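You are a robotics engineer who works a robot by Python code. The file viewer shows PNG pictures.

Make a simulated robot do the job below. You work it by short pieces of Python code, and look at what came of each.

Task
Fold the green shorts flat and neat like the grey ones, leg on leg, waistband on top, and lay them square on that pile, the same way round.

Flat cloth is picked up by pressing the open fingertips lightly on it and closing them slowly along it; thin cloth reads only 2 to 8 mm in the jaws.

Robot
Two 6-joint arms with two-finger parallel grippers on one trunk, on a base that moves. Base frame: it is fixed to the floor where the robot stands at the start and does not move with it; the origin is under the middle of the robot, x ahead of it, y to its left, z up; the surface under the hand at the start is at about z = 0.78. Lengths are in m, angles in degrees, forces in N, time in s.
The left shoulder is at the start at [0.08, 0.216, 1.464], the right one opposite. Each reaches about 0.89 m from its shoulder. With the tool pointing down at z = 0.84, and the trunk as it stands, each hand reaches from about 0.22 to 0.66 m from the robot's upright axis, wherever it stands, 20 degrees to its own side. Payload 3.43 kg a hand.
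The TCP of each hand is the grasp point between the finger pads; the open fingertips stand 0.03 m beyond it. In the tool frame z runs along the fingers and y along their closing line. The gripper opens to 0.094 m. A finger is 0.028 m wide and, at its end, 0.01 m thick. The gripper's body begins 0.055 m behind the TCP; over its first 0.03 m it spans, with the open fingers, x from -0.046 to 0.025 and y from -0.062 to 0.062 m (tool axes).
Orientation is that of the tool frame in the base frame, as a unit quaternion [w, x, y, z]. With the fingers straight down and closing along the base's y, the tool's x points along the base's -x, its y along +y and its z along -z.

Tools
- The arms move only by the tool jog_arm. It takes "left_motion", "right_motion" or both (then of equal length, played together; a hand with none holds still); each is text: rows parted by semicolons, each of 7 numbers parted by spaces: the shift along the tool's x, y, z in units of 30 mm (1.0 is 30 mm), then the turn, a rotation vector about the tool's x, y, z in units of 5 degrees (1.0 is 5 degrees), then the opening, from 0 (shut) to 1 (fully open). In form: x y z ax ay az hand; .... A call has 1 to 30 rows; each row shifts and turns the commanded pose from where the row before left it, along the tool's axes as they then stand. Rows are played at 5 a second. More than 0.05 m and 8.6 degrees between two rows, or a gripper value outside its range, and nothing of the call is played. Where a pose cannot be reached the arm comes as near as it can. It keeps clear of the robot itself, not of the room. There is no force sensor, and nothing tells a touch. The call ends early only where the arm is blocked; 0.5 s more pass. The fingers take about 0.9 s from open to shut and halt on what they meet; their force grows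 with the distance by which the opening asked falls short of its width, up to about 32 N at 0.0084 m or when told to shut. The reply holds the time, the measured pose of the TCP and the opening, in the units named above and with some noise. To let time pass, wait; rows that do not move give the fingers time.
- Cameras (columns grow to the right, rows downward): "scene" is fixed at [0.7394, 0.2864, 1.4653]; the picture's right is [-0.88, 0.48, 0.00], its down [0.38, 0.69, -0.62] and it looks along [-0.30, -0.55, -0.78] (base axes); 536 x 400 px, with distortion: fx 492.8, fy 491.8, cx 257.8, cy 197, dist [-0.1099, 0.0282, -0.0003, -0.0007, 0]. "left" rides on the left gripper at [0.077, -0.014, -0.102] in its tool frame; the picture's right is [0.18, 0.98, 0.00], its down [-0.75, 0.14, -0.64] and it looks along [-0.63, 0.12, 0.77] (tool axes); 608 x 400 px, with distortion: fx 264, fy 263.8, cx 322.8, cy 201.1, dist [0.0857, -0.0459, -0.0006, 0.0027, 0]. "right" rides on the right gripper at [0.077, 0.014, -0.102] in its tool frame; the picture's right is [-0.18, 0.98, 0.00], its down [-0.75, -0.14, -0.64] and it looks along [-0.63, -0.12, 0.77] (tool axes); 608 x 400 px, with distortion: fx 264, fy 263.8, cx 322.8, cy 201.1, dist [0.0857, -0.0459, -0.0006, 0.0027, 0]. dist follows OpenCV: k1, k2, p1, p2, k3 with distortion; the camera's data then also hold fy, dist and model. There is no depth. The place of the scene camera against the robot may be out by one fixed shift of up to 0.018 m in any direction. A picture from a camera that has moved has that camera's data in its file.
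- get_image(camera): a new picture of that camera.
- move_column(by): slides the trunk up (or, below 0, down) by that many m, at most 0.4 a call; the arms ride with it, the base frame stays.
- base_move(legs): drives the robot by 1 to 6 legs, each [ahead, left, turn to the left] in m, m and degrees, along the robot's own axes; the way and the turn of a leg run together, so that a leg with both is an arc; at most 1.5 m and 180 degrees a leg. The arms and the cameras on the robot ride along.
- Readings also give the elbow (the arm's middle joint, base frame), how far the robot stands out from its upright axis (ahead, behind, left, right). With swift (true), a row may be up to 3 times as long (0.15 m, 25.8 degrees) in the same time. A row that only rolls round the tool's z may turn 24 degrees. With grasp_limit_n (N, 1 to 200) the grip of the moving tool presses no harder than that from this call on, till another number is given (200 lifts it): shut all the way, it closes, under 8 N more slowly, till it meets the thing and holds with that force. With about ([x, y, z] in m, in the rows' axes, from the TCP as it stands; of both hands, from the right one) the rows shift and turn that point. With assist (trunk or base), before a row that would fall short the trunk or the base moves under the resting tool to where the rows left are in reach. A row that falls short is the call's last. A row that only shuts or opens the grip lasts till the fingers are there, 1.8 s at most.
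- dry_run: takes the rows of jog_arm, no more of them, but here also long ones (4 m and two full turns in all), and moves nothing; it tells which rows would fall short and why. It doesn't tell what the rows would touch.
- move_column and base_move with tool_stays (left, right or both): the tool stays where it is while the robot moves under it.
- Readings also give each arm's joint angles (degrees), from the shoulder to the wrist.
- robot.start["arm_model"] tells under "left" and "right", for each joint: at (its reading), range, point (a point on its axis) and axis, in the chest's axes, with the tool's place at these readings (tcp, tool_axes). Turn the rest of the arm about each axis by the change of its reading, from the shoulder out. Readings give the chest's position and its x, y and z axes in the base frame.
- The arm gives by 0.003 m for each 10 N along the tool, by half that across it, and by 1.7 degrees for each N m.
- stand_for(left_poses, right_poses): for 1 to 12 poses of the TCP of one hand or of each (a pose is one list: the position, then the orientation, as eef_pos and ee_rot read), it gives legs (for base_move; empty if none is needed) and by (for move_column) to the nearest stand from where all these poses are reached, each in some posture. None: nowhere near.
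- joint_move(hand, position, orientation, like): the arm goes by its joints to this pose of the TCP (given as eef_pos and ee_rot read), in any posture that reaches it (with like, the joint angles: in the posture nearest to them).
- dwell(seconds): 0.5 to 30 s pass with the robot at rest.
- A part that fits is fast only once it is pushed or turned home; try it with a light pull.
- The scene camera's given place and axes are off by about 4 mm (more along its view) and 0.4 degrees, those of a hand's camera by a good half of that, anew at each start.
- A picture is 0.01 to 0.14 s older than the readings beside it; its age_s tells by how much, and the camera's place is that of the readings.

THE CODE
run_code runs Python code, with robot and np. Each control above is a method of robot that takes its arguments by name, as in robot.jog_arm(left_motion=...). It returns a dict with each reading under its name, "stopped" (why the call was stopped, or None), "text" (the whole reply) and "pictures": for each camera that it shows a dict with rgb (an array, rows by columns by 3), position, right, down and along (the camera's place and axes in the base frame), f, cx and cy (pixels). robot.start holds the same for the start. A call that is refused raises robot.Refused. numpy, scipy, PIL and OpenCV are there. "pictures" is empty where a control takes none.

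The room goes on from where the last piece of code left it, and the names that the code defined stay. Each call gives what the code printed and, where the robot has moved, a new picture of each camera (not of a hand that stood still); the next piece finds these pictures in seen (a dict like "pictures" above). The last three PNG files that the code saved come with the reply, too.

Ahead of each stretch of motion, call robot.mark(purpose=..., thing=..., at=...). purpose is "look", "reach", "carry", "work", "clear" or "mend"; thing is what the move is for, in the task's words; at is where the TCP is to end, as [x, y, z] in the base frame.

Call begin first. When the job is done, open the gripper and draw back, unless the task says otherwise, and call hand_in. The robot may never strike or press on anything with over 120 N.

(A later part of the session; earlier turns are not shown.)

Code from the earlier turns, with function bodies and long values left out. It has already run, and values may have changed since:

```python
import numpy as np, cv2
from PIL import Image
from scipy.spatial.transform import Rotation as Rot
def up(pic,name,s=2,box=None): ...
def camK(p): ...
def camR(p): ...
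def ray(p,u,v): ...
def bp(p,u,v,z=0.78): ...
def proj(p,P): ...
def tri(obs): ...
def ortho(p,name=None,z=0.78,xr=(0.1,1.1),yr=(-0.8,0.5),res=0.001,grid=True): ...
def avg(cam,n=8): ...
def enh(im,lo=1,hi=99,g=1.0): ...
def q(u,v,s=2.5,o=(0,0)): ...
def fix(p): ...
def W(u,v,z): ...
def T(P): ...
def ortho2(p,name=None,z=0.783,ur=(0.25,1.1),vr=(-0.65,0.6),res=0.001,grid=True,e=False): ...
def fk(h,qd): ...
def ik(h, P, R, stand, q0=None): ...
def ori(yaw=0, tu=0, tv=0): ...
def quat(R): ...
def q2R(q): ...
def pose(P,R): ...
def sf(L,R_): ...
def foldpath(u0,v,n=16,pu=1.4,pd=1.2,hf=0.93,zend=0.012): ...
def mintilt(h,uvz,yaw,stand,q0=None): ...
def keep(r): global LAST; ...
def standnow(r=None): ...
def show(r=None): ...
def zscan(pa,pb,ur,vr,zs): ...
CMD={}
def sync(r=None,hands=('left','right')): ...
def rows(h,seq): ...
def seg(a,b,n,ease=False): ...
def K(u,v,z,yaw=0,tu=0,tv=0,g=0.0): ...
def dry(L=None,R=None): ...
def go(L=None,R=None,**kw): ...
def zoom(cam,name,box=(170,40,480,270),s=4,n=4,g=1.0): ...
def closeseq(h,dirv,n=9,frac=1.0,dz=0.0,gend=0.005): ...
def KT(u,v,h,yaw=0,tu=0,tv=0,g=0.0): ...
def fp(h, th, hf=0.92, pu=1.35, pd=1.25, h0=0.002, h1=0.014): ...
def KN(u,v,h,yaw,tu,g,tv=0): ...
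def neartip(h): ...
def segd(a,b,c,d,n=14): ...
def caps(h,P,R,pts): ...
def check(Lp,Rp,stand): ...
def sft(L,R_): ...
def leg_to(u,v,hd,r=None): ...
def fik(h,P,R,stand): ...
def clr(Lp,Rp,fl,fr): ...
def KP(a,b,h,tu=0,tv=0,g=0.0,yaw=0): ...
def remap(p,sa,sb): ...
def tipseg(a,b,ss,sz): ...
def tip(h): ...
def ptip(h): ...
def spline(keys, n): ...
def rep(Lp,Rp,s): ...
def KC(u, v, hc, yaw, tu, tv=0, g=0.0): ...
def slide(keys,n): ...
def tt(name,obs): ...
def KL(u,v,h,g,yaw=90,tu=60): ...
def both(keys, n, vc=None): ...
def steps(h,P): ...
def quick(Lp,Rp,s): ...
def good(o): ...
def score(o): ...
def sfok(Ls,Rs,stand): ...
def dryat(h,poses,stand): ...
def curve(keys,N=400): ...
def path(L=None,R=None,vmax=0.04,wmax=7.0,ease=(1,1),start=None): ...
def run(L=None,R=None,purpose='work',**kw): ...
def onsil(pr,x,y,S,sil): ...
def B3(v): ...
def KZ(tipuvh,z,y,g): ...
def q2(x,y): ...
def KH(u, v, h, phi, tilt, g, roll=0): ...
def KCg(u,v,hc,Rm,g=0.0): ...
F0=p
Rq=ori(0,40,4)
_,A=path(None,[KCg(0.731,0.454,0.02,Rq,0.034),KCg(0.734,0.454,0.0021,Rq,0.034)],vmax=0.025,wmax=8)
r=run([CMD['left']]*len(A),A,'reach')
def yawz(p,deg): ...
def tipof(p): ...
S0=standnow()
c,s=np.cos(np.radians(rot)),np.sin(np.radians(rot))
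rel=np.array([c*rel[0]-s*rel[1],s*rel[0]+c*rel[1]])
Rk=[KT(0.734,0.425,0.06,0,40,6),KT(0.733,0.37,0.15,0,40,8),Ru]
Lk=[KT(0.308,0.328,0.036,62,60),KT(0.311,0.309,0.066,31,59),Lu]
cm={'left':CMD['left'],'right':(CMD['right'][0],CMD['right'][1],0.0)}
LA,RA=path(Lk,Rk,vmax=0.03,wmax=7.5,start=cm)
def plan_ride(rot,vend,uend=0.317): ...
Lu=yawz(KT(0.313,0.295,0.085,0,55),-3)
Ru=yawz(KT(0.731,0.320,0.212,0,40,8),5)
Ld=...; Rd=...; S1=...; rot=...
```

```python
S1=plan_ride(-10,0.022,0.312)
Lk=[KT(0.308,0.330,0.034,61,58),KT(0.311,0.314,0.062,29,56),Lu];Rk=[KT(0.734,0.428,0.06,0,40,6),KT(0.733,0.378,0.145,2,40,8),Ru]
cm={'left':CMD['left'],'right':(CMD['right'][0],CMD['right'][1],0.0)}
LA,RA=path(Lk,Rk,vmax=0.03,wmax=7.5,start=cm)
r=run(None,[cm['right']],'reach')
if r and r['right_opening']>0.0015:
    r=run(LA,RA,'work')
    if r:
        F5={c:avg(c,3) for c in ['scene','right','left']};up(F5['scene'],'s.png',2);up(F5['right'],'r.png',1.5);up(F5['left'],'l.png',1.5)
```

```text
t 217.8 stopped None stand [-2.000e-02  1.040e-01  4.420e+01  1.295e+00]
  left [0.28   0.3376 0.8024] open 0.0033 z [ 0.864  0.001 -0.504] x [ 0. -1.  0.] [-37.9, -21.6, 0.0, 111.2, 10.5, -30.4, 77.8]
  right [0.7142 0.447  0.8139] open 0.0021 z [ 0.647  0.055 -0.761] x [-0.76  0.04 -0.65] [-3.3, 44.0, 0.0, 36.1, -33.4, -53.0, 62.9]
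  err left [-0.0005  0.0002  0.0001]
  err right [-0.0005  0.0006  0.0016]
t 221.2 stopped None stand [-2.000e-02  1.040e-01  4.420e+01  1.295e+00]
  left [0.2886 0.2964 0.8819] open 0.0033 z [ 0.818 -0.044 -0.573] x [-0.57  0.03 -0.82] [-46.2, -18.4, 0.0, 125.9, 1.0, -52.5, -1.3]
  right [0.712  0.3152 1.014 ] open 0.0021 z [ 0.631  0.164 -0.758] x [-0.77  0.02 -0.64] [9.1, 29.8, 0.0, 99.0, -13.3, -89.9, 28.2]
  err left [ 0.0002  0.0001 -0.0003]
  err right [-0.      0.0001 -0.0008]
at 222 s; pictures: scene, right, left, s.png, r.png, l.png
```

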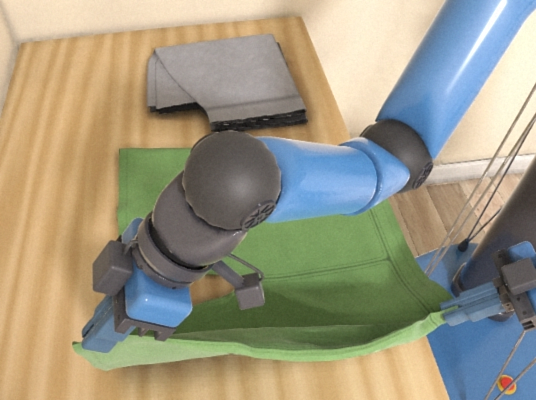

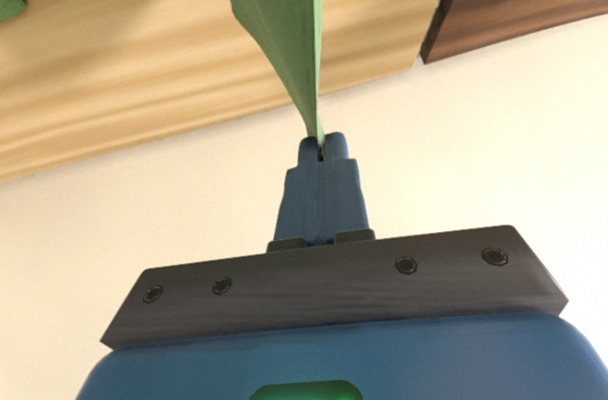

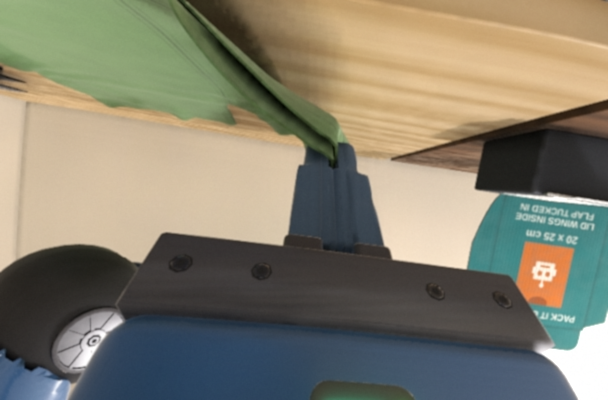

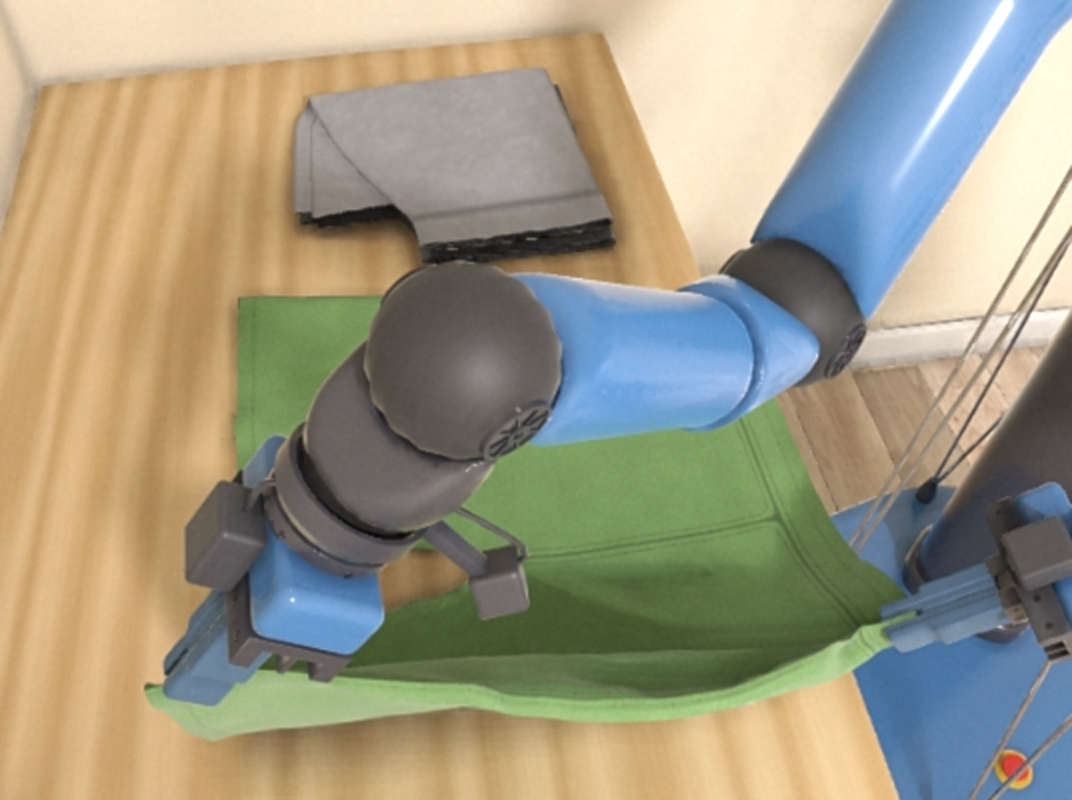

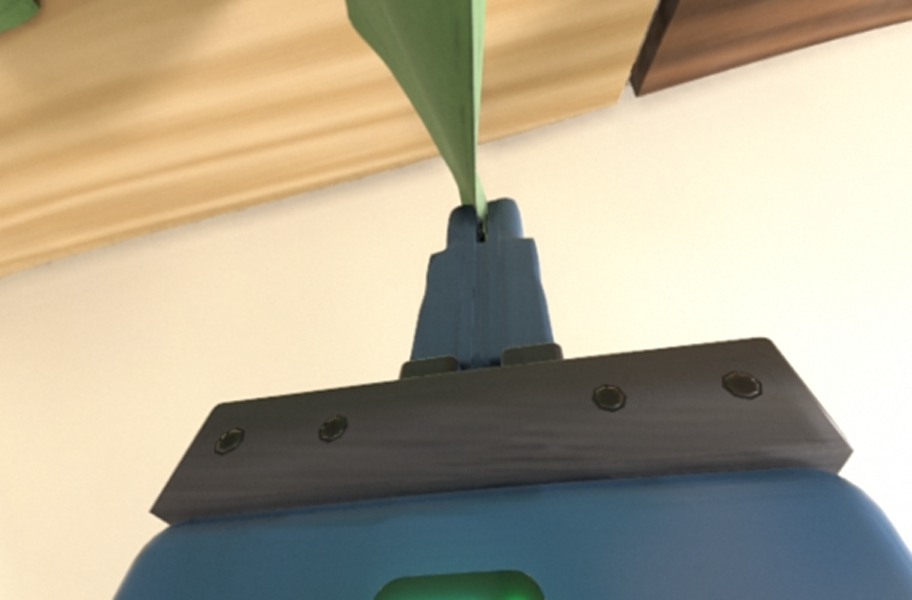

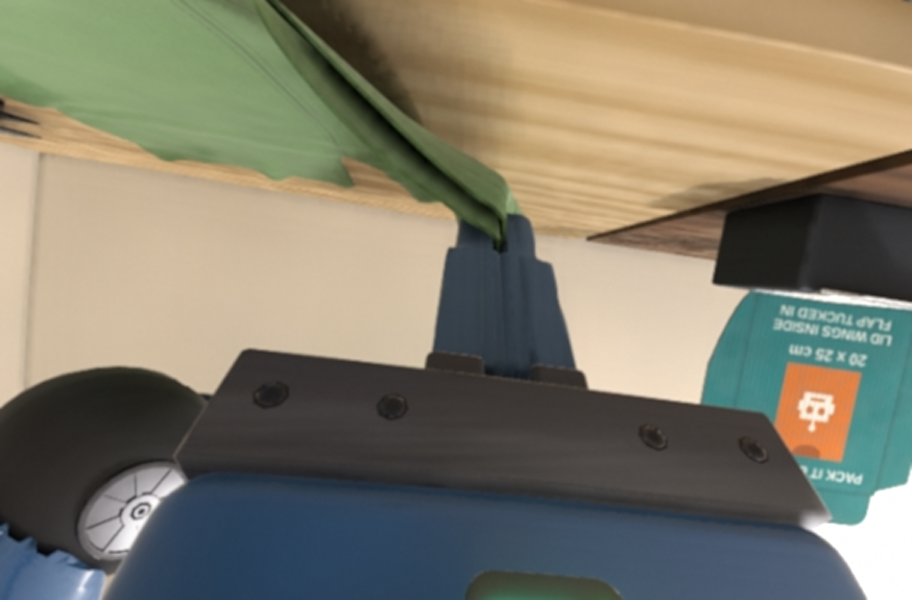

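```python
robot.mark(purpose='work',thing='green shorts',at=[float(x) for x in remap(Ru,S0,S1)[0]])
r=keep(robot.base_move(legs=[leg_to(*S1[:3])]));show(r);sync(r)
print(tip('left').round(3),tip('right').round(3))
F6={c:avg(c,3) for c in ['scene','right','left']};up(F6['scene'],'s.png',2);up(F6['right'],'r.png',1.5);up(F6['left'],'l.png',1.5)
```

```text
t 224.0 stopped None stand [-0.051 -0.11  34.2    1.295]
  left [0.2874 0.0284 0.8823] open 0.0033 z [ 0.798 -0.182 -0.574] x [-0.56  0.13 -0.82] [-46.2, -18.4, 0.0, 125.9, 1.0, -52.5, -1.2]
  right [ 0.7077 -0.0258  1.0146] open 0.0021 z [ 0.652  0.054 -0.756] x [-0.75  0.15 -0.64] [9.1, 29.8, 0.0, 99.1, -13.2, -89.9, 28.1]
[0.311 0.023 0.085] [ 0.727 -0.024  0.212]
at 224 s; pictures: scene, right, left, s.png, r.png, l.png
```

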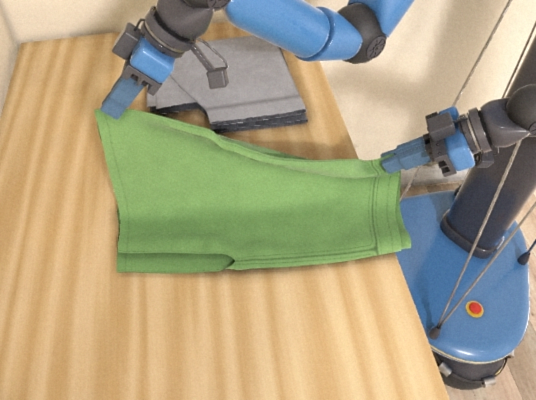

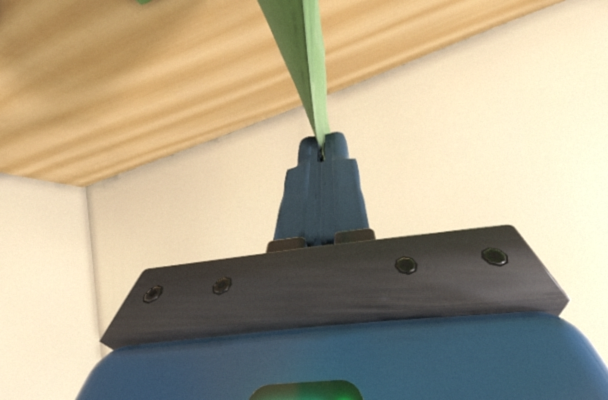

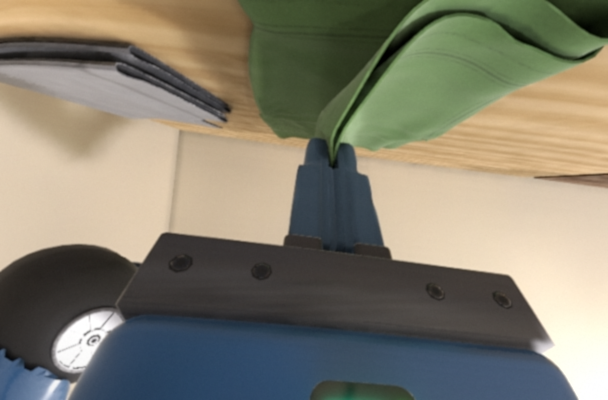

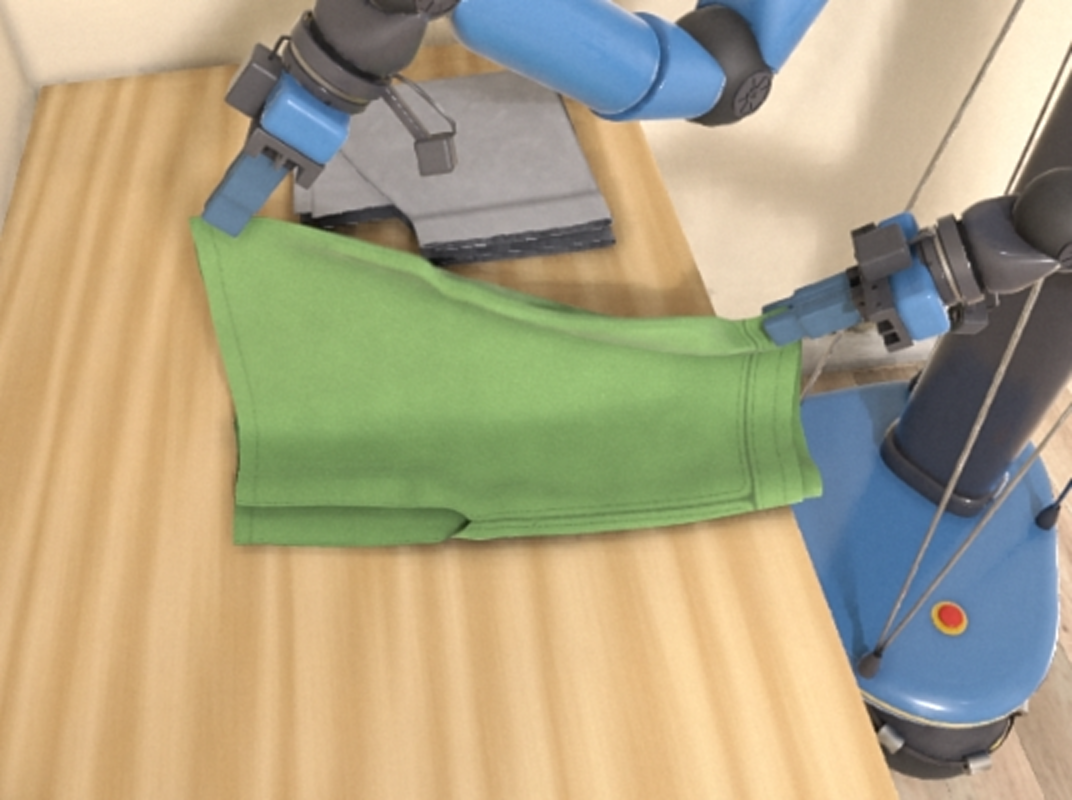

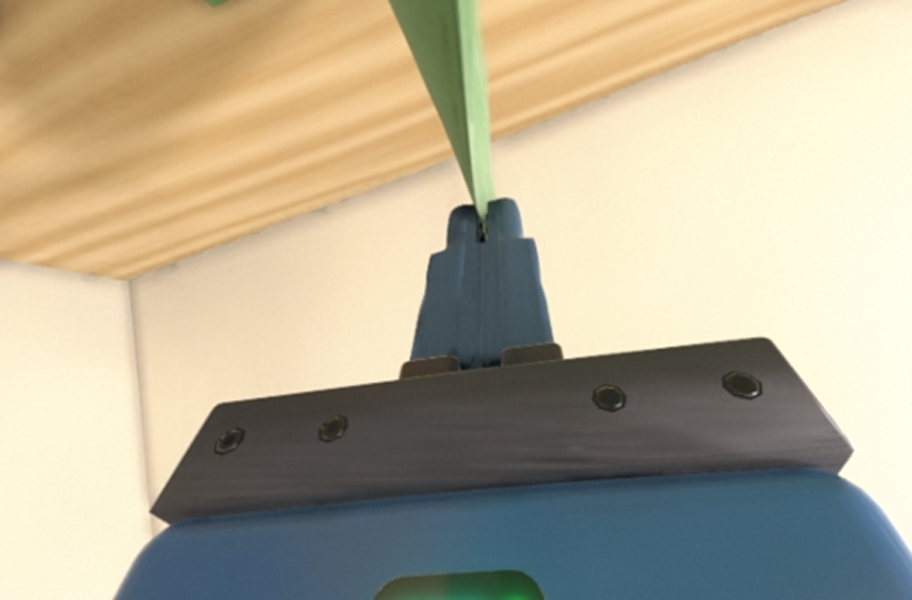

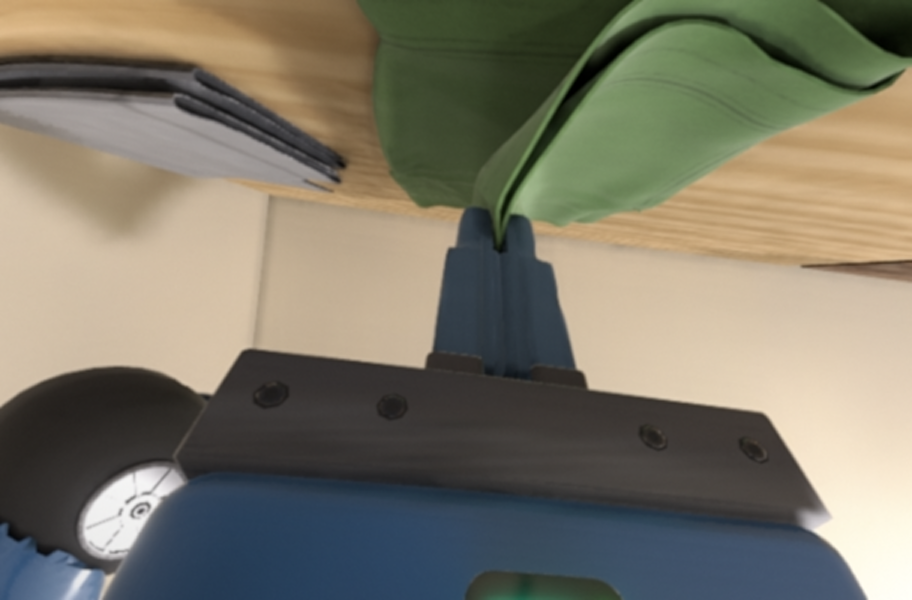

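```python
def outline(pic,ur,vr,res,z=0.783):
    m=ortho2(pic,None,z=z,ur=ur,vr=vr,res=res,grid=False).astype(int)
    mask=((m[...,1]>m[...,0]+8)&(m[...,1]>m[...,2]+20)).astype(np.uint8)
    cs,_=cv2.findContours(mask,cv2.RETR_EXTERNAL,cv2.CHAIN_APPROX_NONE);return [c for c in cs if len(c)>100]
def cmp(p,ref,name='o.png',ur=(0.25,0.85),vr=(-0.25,0.3),res=0.00055,z=0.783):
    a=ortho2(p,None,z=z,ur=ur,vr=vr,res=res);cv2.drawContours(a,outline(ref,ur,vr,res),-1,(255,255,255),1);Image.fromarray(a).save(name)
cmp(avg('scene',6),F0)
Lc=F6['left']
for x,y in [(378,40),(358,0),(375,100),(415,205)]: print(T(bp(Lc,*q(x,y,1.5),0.783)).round(3))
```

```text
[ 0.343 -0.041  0.783]
[ 0.317 -0.039  0.783]
[ 0.41  -0.07   0.783]
[ 0.844 -0.176  0.783]
at 225 s; pictures: o.png
```

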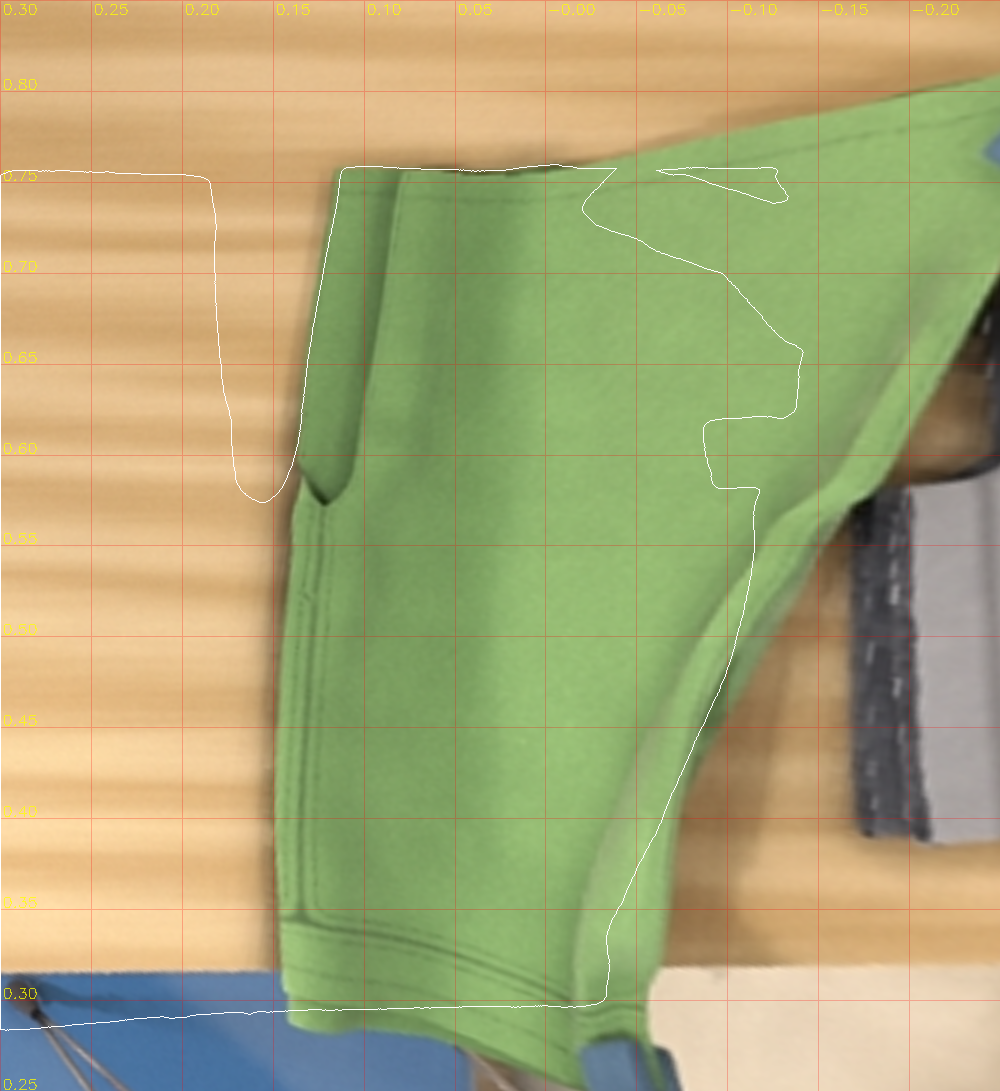

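```python
Lb=yawz(KT(0.314,0.075,0.112,0,55),-8);Rb_=KT(0.731,0.09,0.238,0,40,8)
LA,RA=path([Lb],[KT(0.729,0.03,0.236,-2,40,6),Rb_],vmax=0.03,wmax=7.5)
r=run(LA,RA,'work')
if r:
    p=avg('scene',6);cmp(p,F0);up(p,'s.png',2)
```

```text
t 226.7 stopped None stand [-0.051 -0.11  34.2    1.295]
  left [0.2901 0.0795 0.9089] open 0.0033 z [ 0.812 -0.115 -0.572] x [-0.57  0.08 -0.82] [-37.4, -18.3, 0.0, 130.6, 4.7, -57.4, -5.7]
  right [0.7118 0.0874 1.0404] open 0.0021 z [ 0.642  0.104 -0.759] x [-0.77  0.09 -0.64] [-0.5, 39.6, 0.0, 86.3, -16.3, -88.3, 32.9]
  err left [ 0.0004  0.0011 -0.0003]
  err right [ 0.0001  0.0006 -0.0004]
at 227 s; pictures: scene, right, left, o.png, s.png
```

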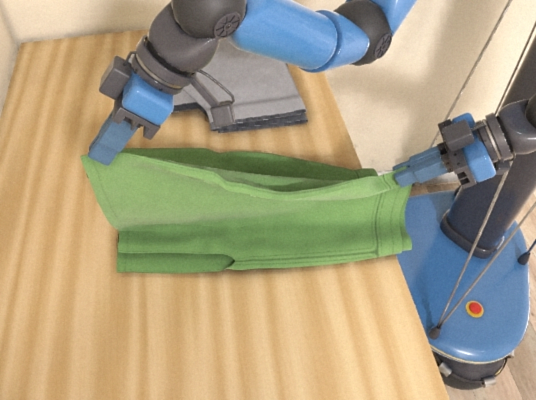

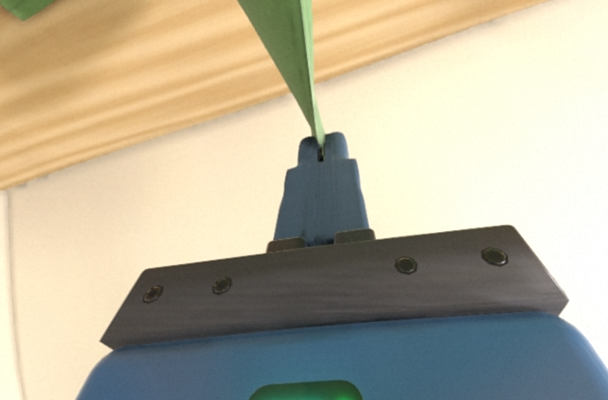

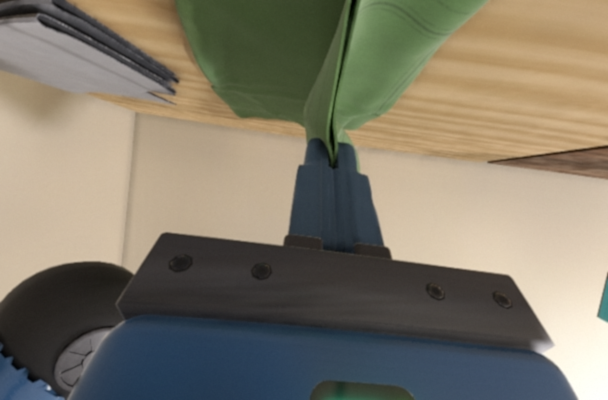

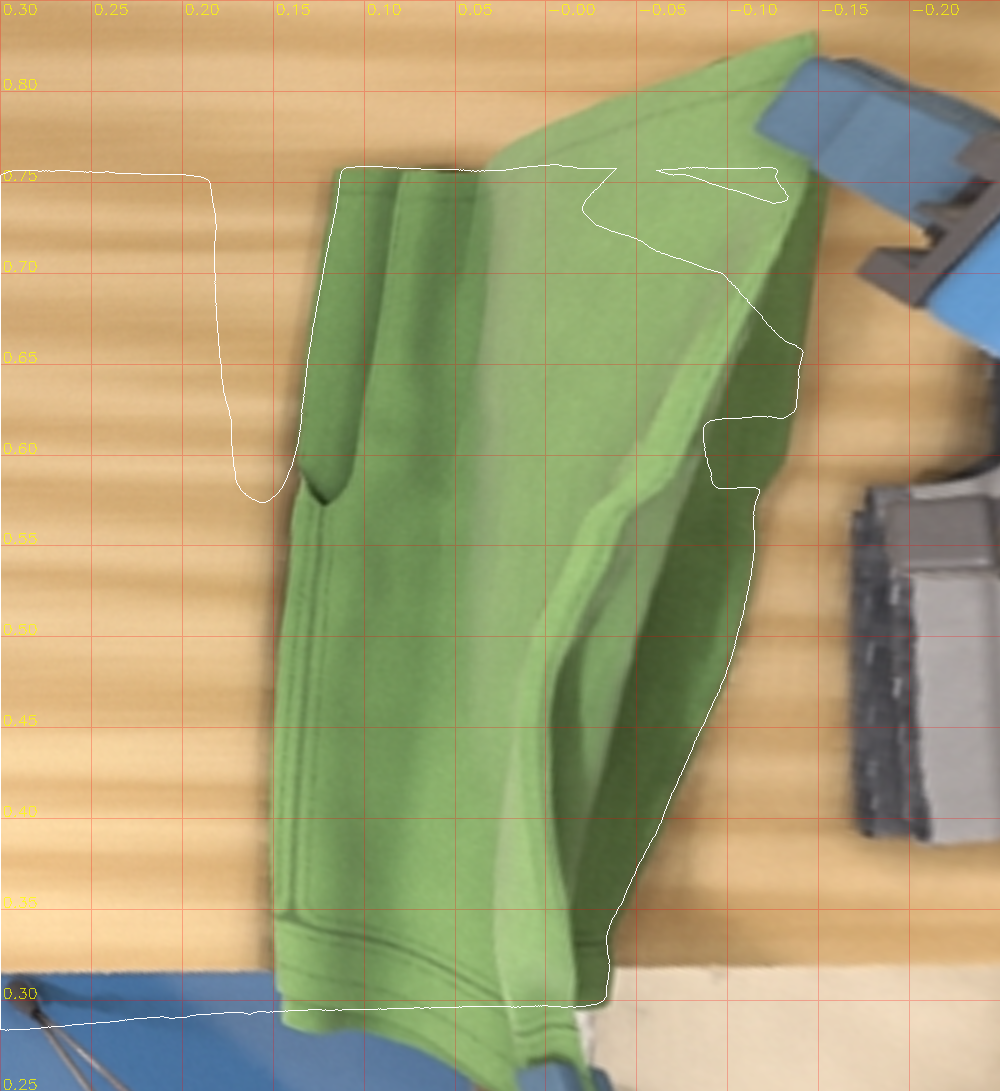

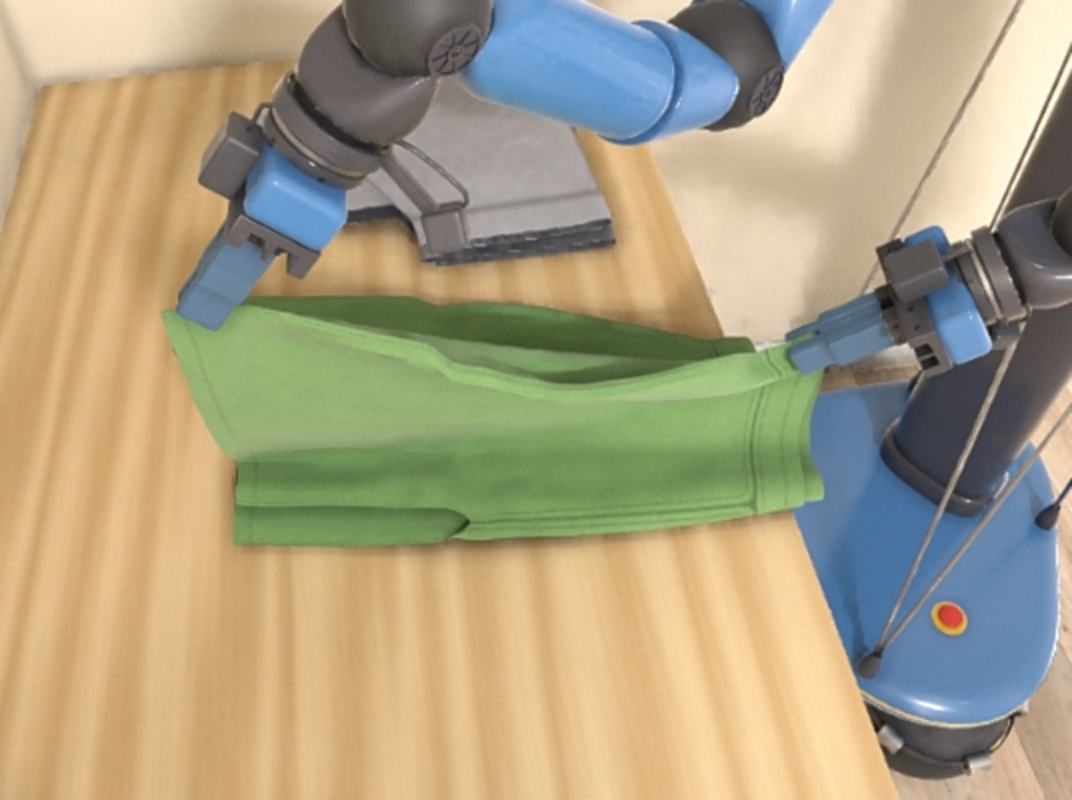

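```python
Lb=yawz(KT(0.317,0.105,0.138,0,55),-6);Rb_=KT(0.730,0.125,0.288,0,42,8)
LA,RA=path([Lb],[Rb_],vmax=0.025,wmax=7.5)
r=run(LA,RA,'work')
if r:
    p=avg('scene',6);cmp(p,F0);up(p,'s.png',2)
```

```text
t 228.5 stopped None stand [-0.051 -0.11  34.2    1.295]
  left [0.2933 0.1085 0.9347] open 0.0033 z [ 0.817 -0.082 -0.57 ] x [-0.57  0.06 -0.82] [-31.7, -16.5, 0.0, 134.1, 7.7, -62.9, -8.4]
  right [0.71   0.1221 1.0897] open 0.0021 z [ 0.669  0.104 -0.736] x [-0.74  0.09 -0.66] [-3.8, 45.5, 0.0, 83.9, -19.4, -90.7, 34.0]
  err left [ 0.0007  0.001  -0.0005]
  err right [ 0.      0.0002 -0.0004]
at 229 s; pictures: scene, right, left, o.png, s.png
```

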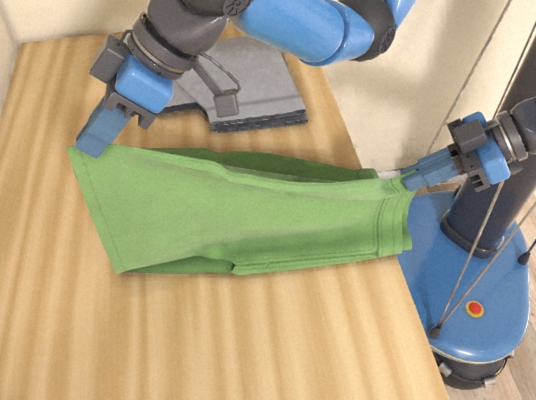

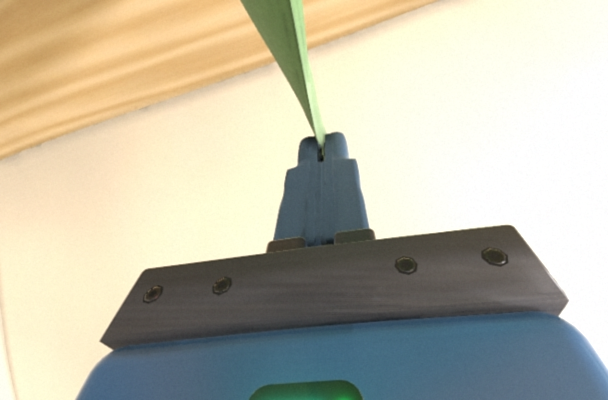

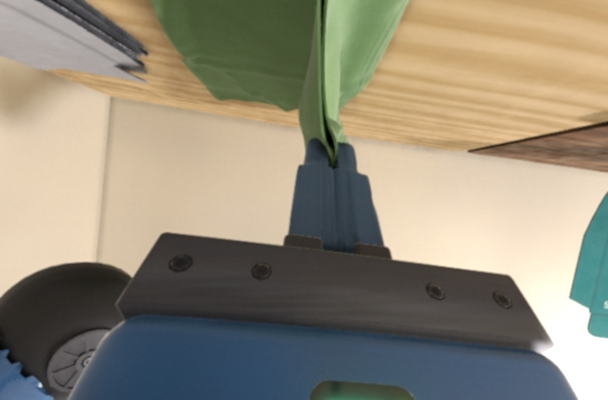

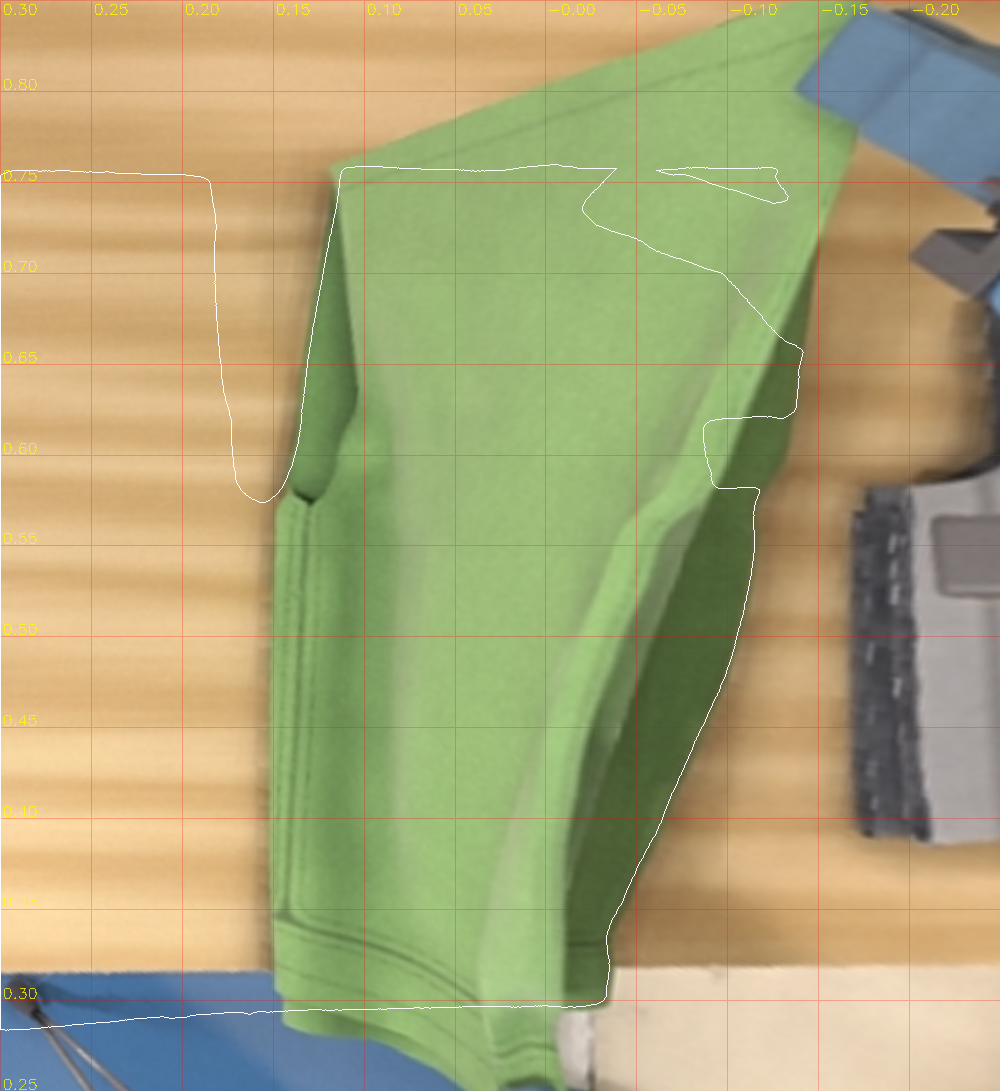

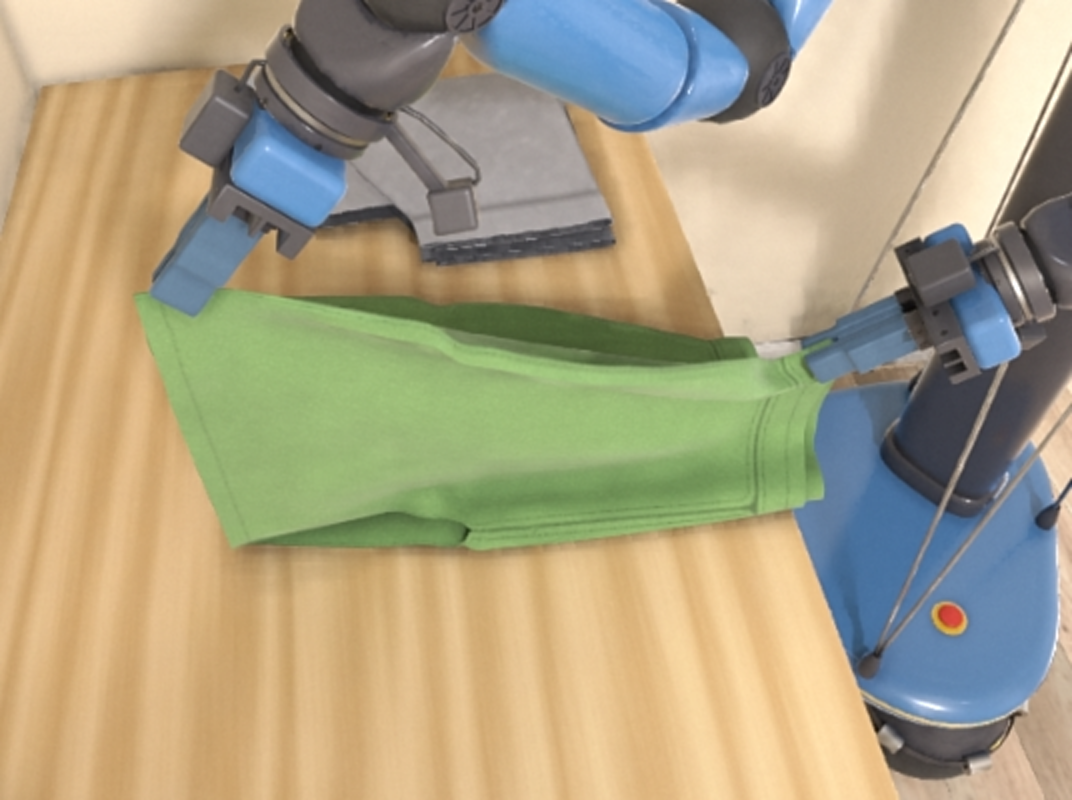

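```python
Lk=[yawz(KT(0.318,0.078,0.112,-16,54),-5),yawz(KT(0.319,0.048,0.082,-38,52),-3),KT(0.320,0.016,0.049,-66,48),KT(0.320,-0.016,0.017,-90,45)]
Rk=[KT(0.731,0.072,0.232,0,40,12),KT(0.733,0.005,0.164,0,36,20),KT(0.735,-0.066,0.093,0,32,30),KT(0.737,-0.139,0.020,0,28,38)]
LA,RA=path(Lk,Rk,vmax=0.028,wmax=7.5)
r=run(LA,RA,'work')
if r:
    F7={c:avg(c,6) for c in ['scene','right','left']};cmp(F7['scene'],F0);up(F7['right'],'r.png',2);up(F7['left'],'l.png',2)
```

```text
t 233.3 stopped None stand [-0.051 -0.109 34.2    1.295]
  left [ 0.299  -0.0151  0.8181] open 0.0033 z [ 0.709  0.001 -0.705] x [-0.  1.  0.] [-61.0, -10.3, 0.0, 112.4, -21.2, -61.9, -60.2]
  right [ 0.7226 -0.1554  0.8207] open 0.0021 z [ 0.466  0.546 -0.696] x [-0.88  0.29 -0.37] [37.4, 22.1, 0.0, 72.8, 37.9, -67.9, 0.6]
  err left [ 0.0002  0.0009 -0.0001]
  err right [-0.0003 -0.0001 -0.0002]
at 233 s; pictures: scene, right, left, o.png, r.png, l.png
```

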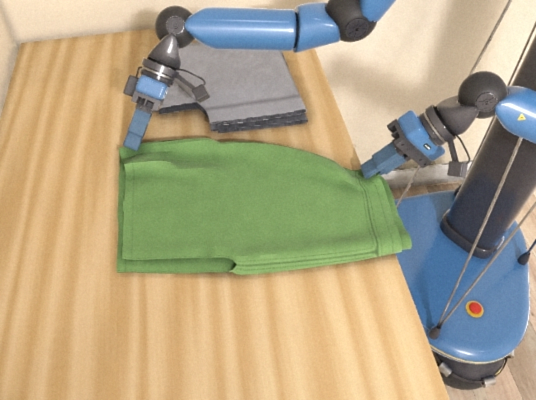

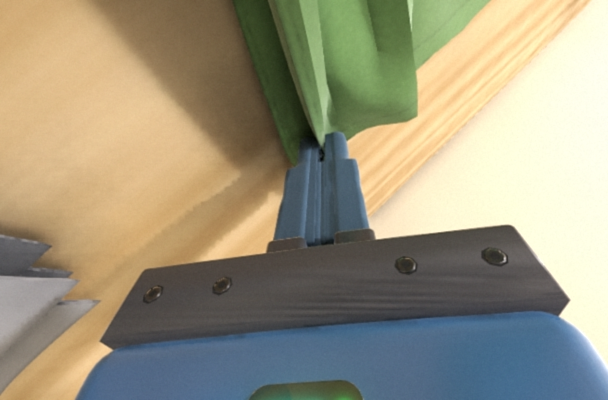

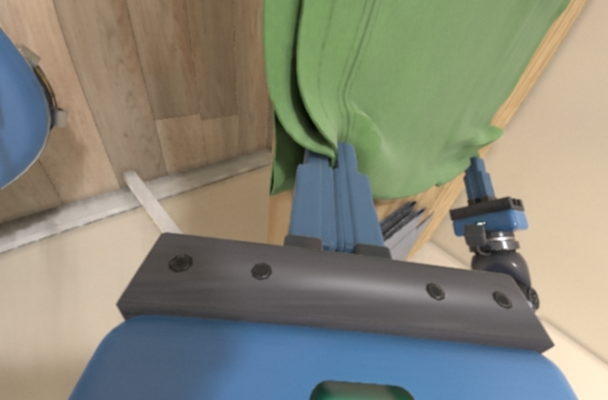

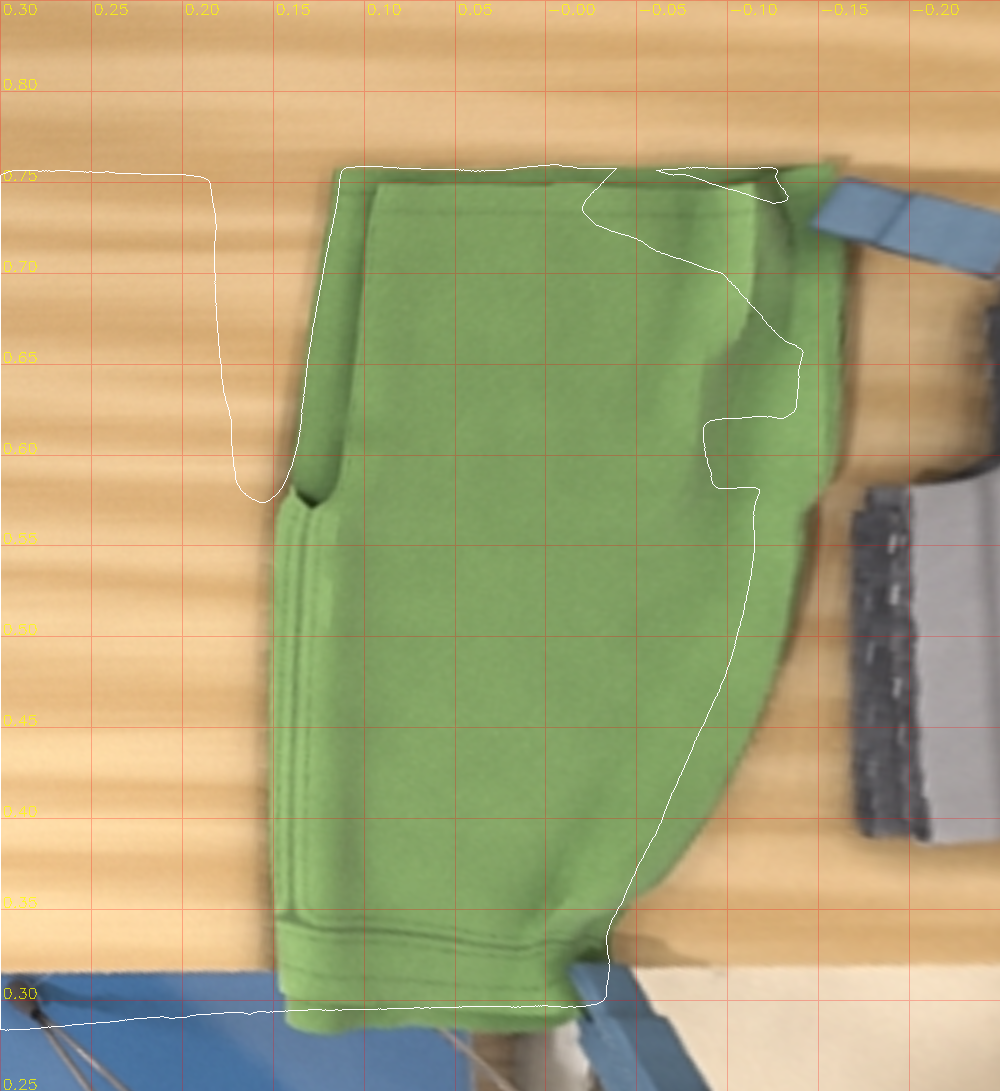

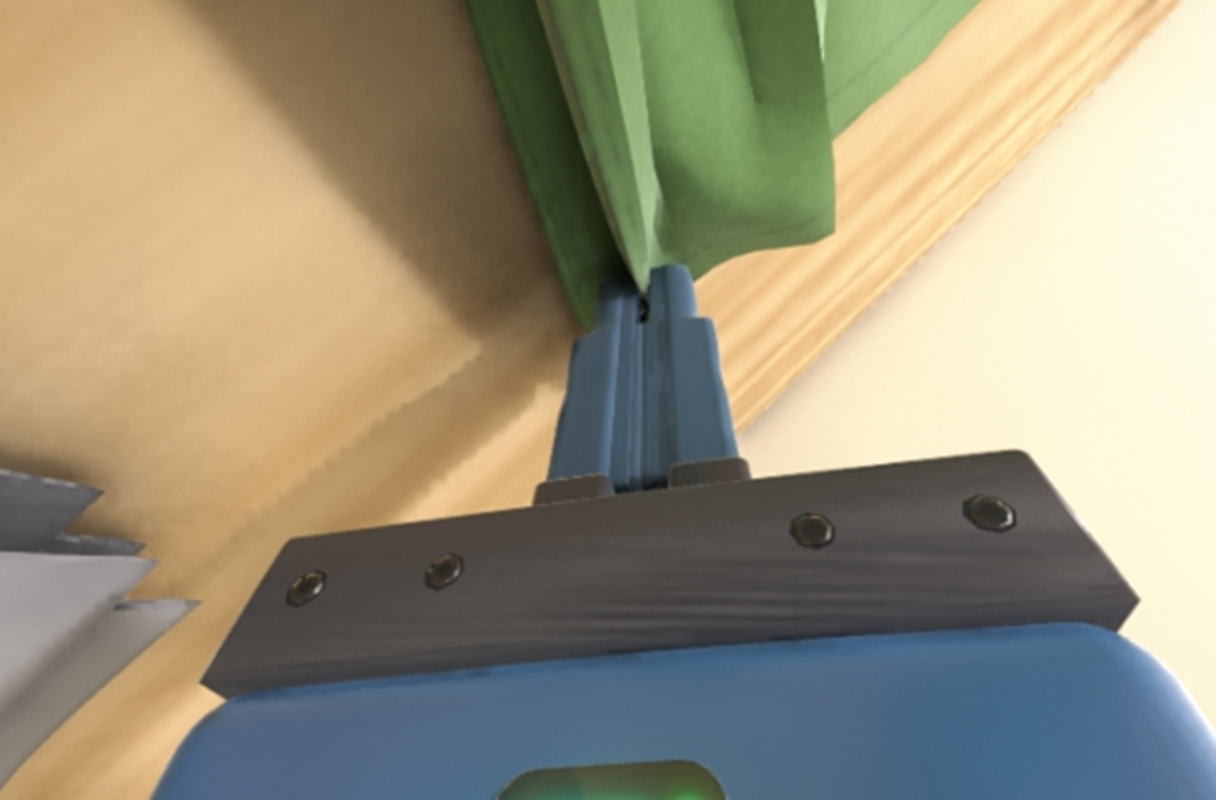

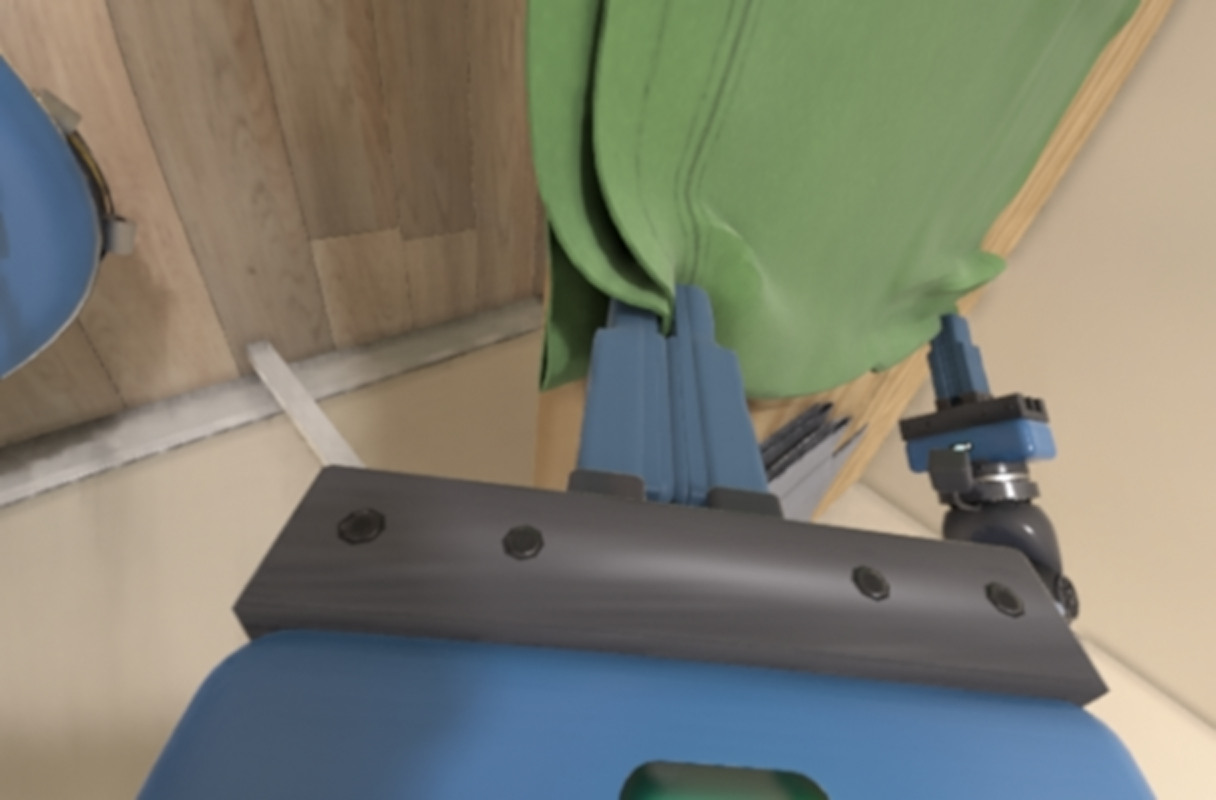

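```python
Lk=[KT(0.319,0.05,0.08,-72,48),KT(0.319,0.13,0.142,-52,52),KT(0.319,0.21,0.150,-40,54)]
Rk=[KT(0.735,-0.02,0.14,0,34,26),KT(0.732,0.115,0.262,0,40,16),KT(0.732,0.235,0.272,0,42,14)]
LA,RA=path(Lk,Rk,vmax=0.045,wmax=7.5)
r=run(LA,RA,'mend')
if r:
    p=avg('scene',6);cmp(p,F0);up(p,'s.png',2);up(avg('left',3),'l.png',1.5)
```

```text
t 236.5 stopped None stand [-0.051 -0.11  34.2    1.295]
  left [0.2951 0.2111 0.9473] open 0.0033 z [ 0.808  0.002 -0.59 ] x [-0.45  0.64 -0.62] [-12.1, -11.5, 0.0, 133.2, 18.7, -70.9, -59.6]
  right [0.7118 0.2296 1.0731] open 0.0021 z [ 0.668  0.184 -0.721] x [-0.74  0.16 -0.65] [-10.5, 53.9, 0.0, 62.7, -20.5, -77.4, 47.3]
  err left [ 0.0004  0.0011 -0.0003]
  err right [-0.0001 -0.     -0.0005]
at 237 s; pictures: scene, right, left, o.png, s.png, l.png
```

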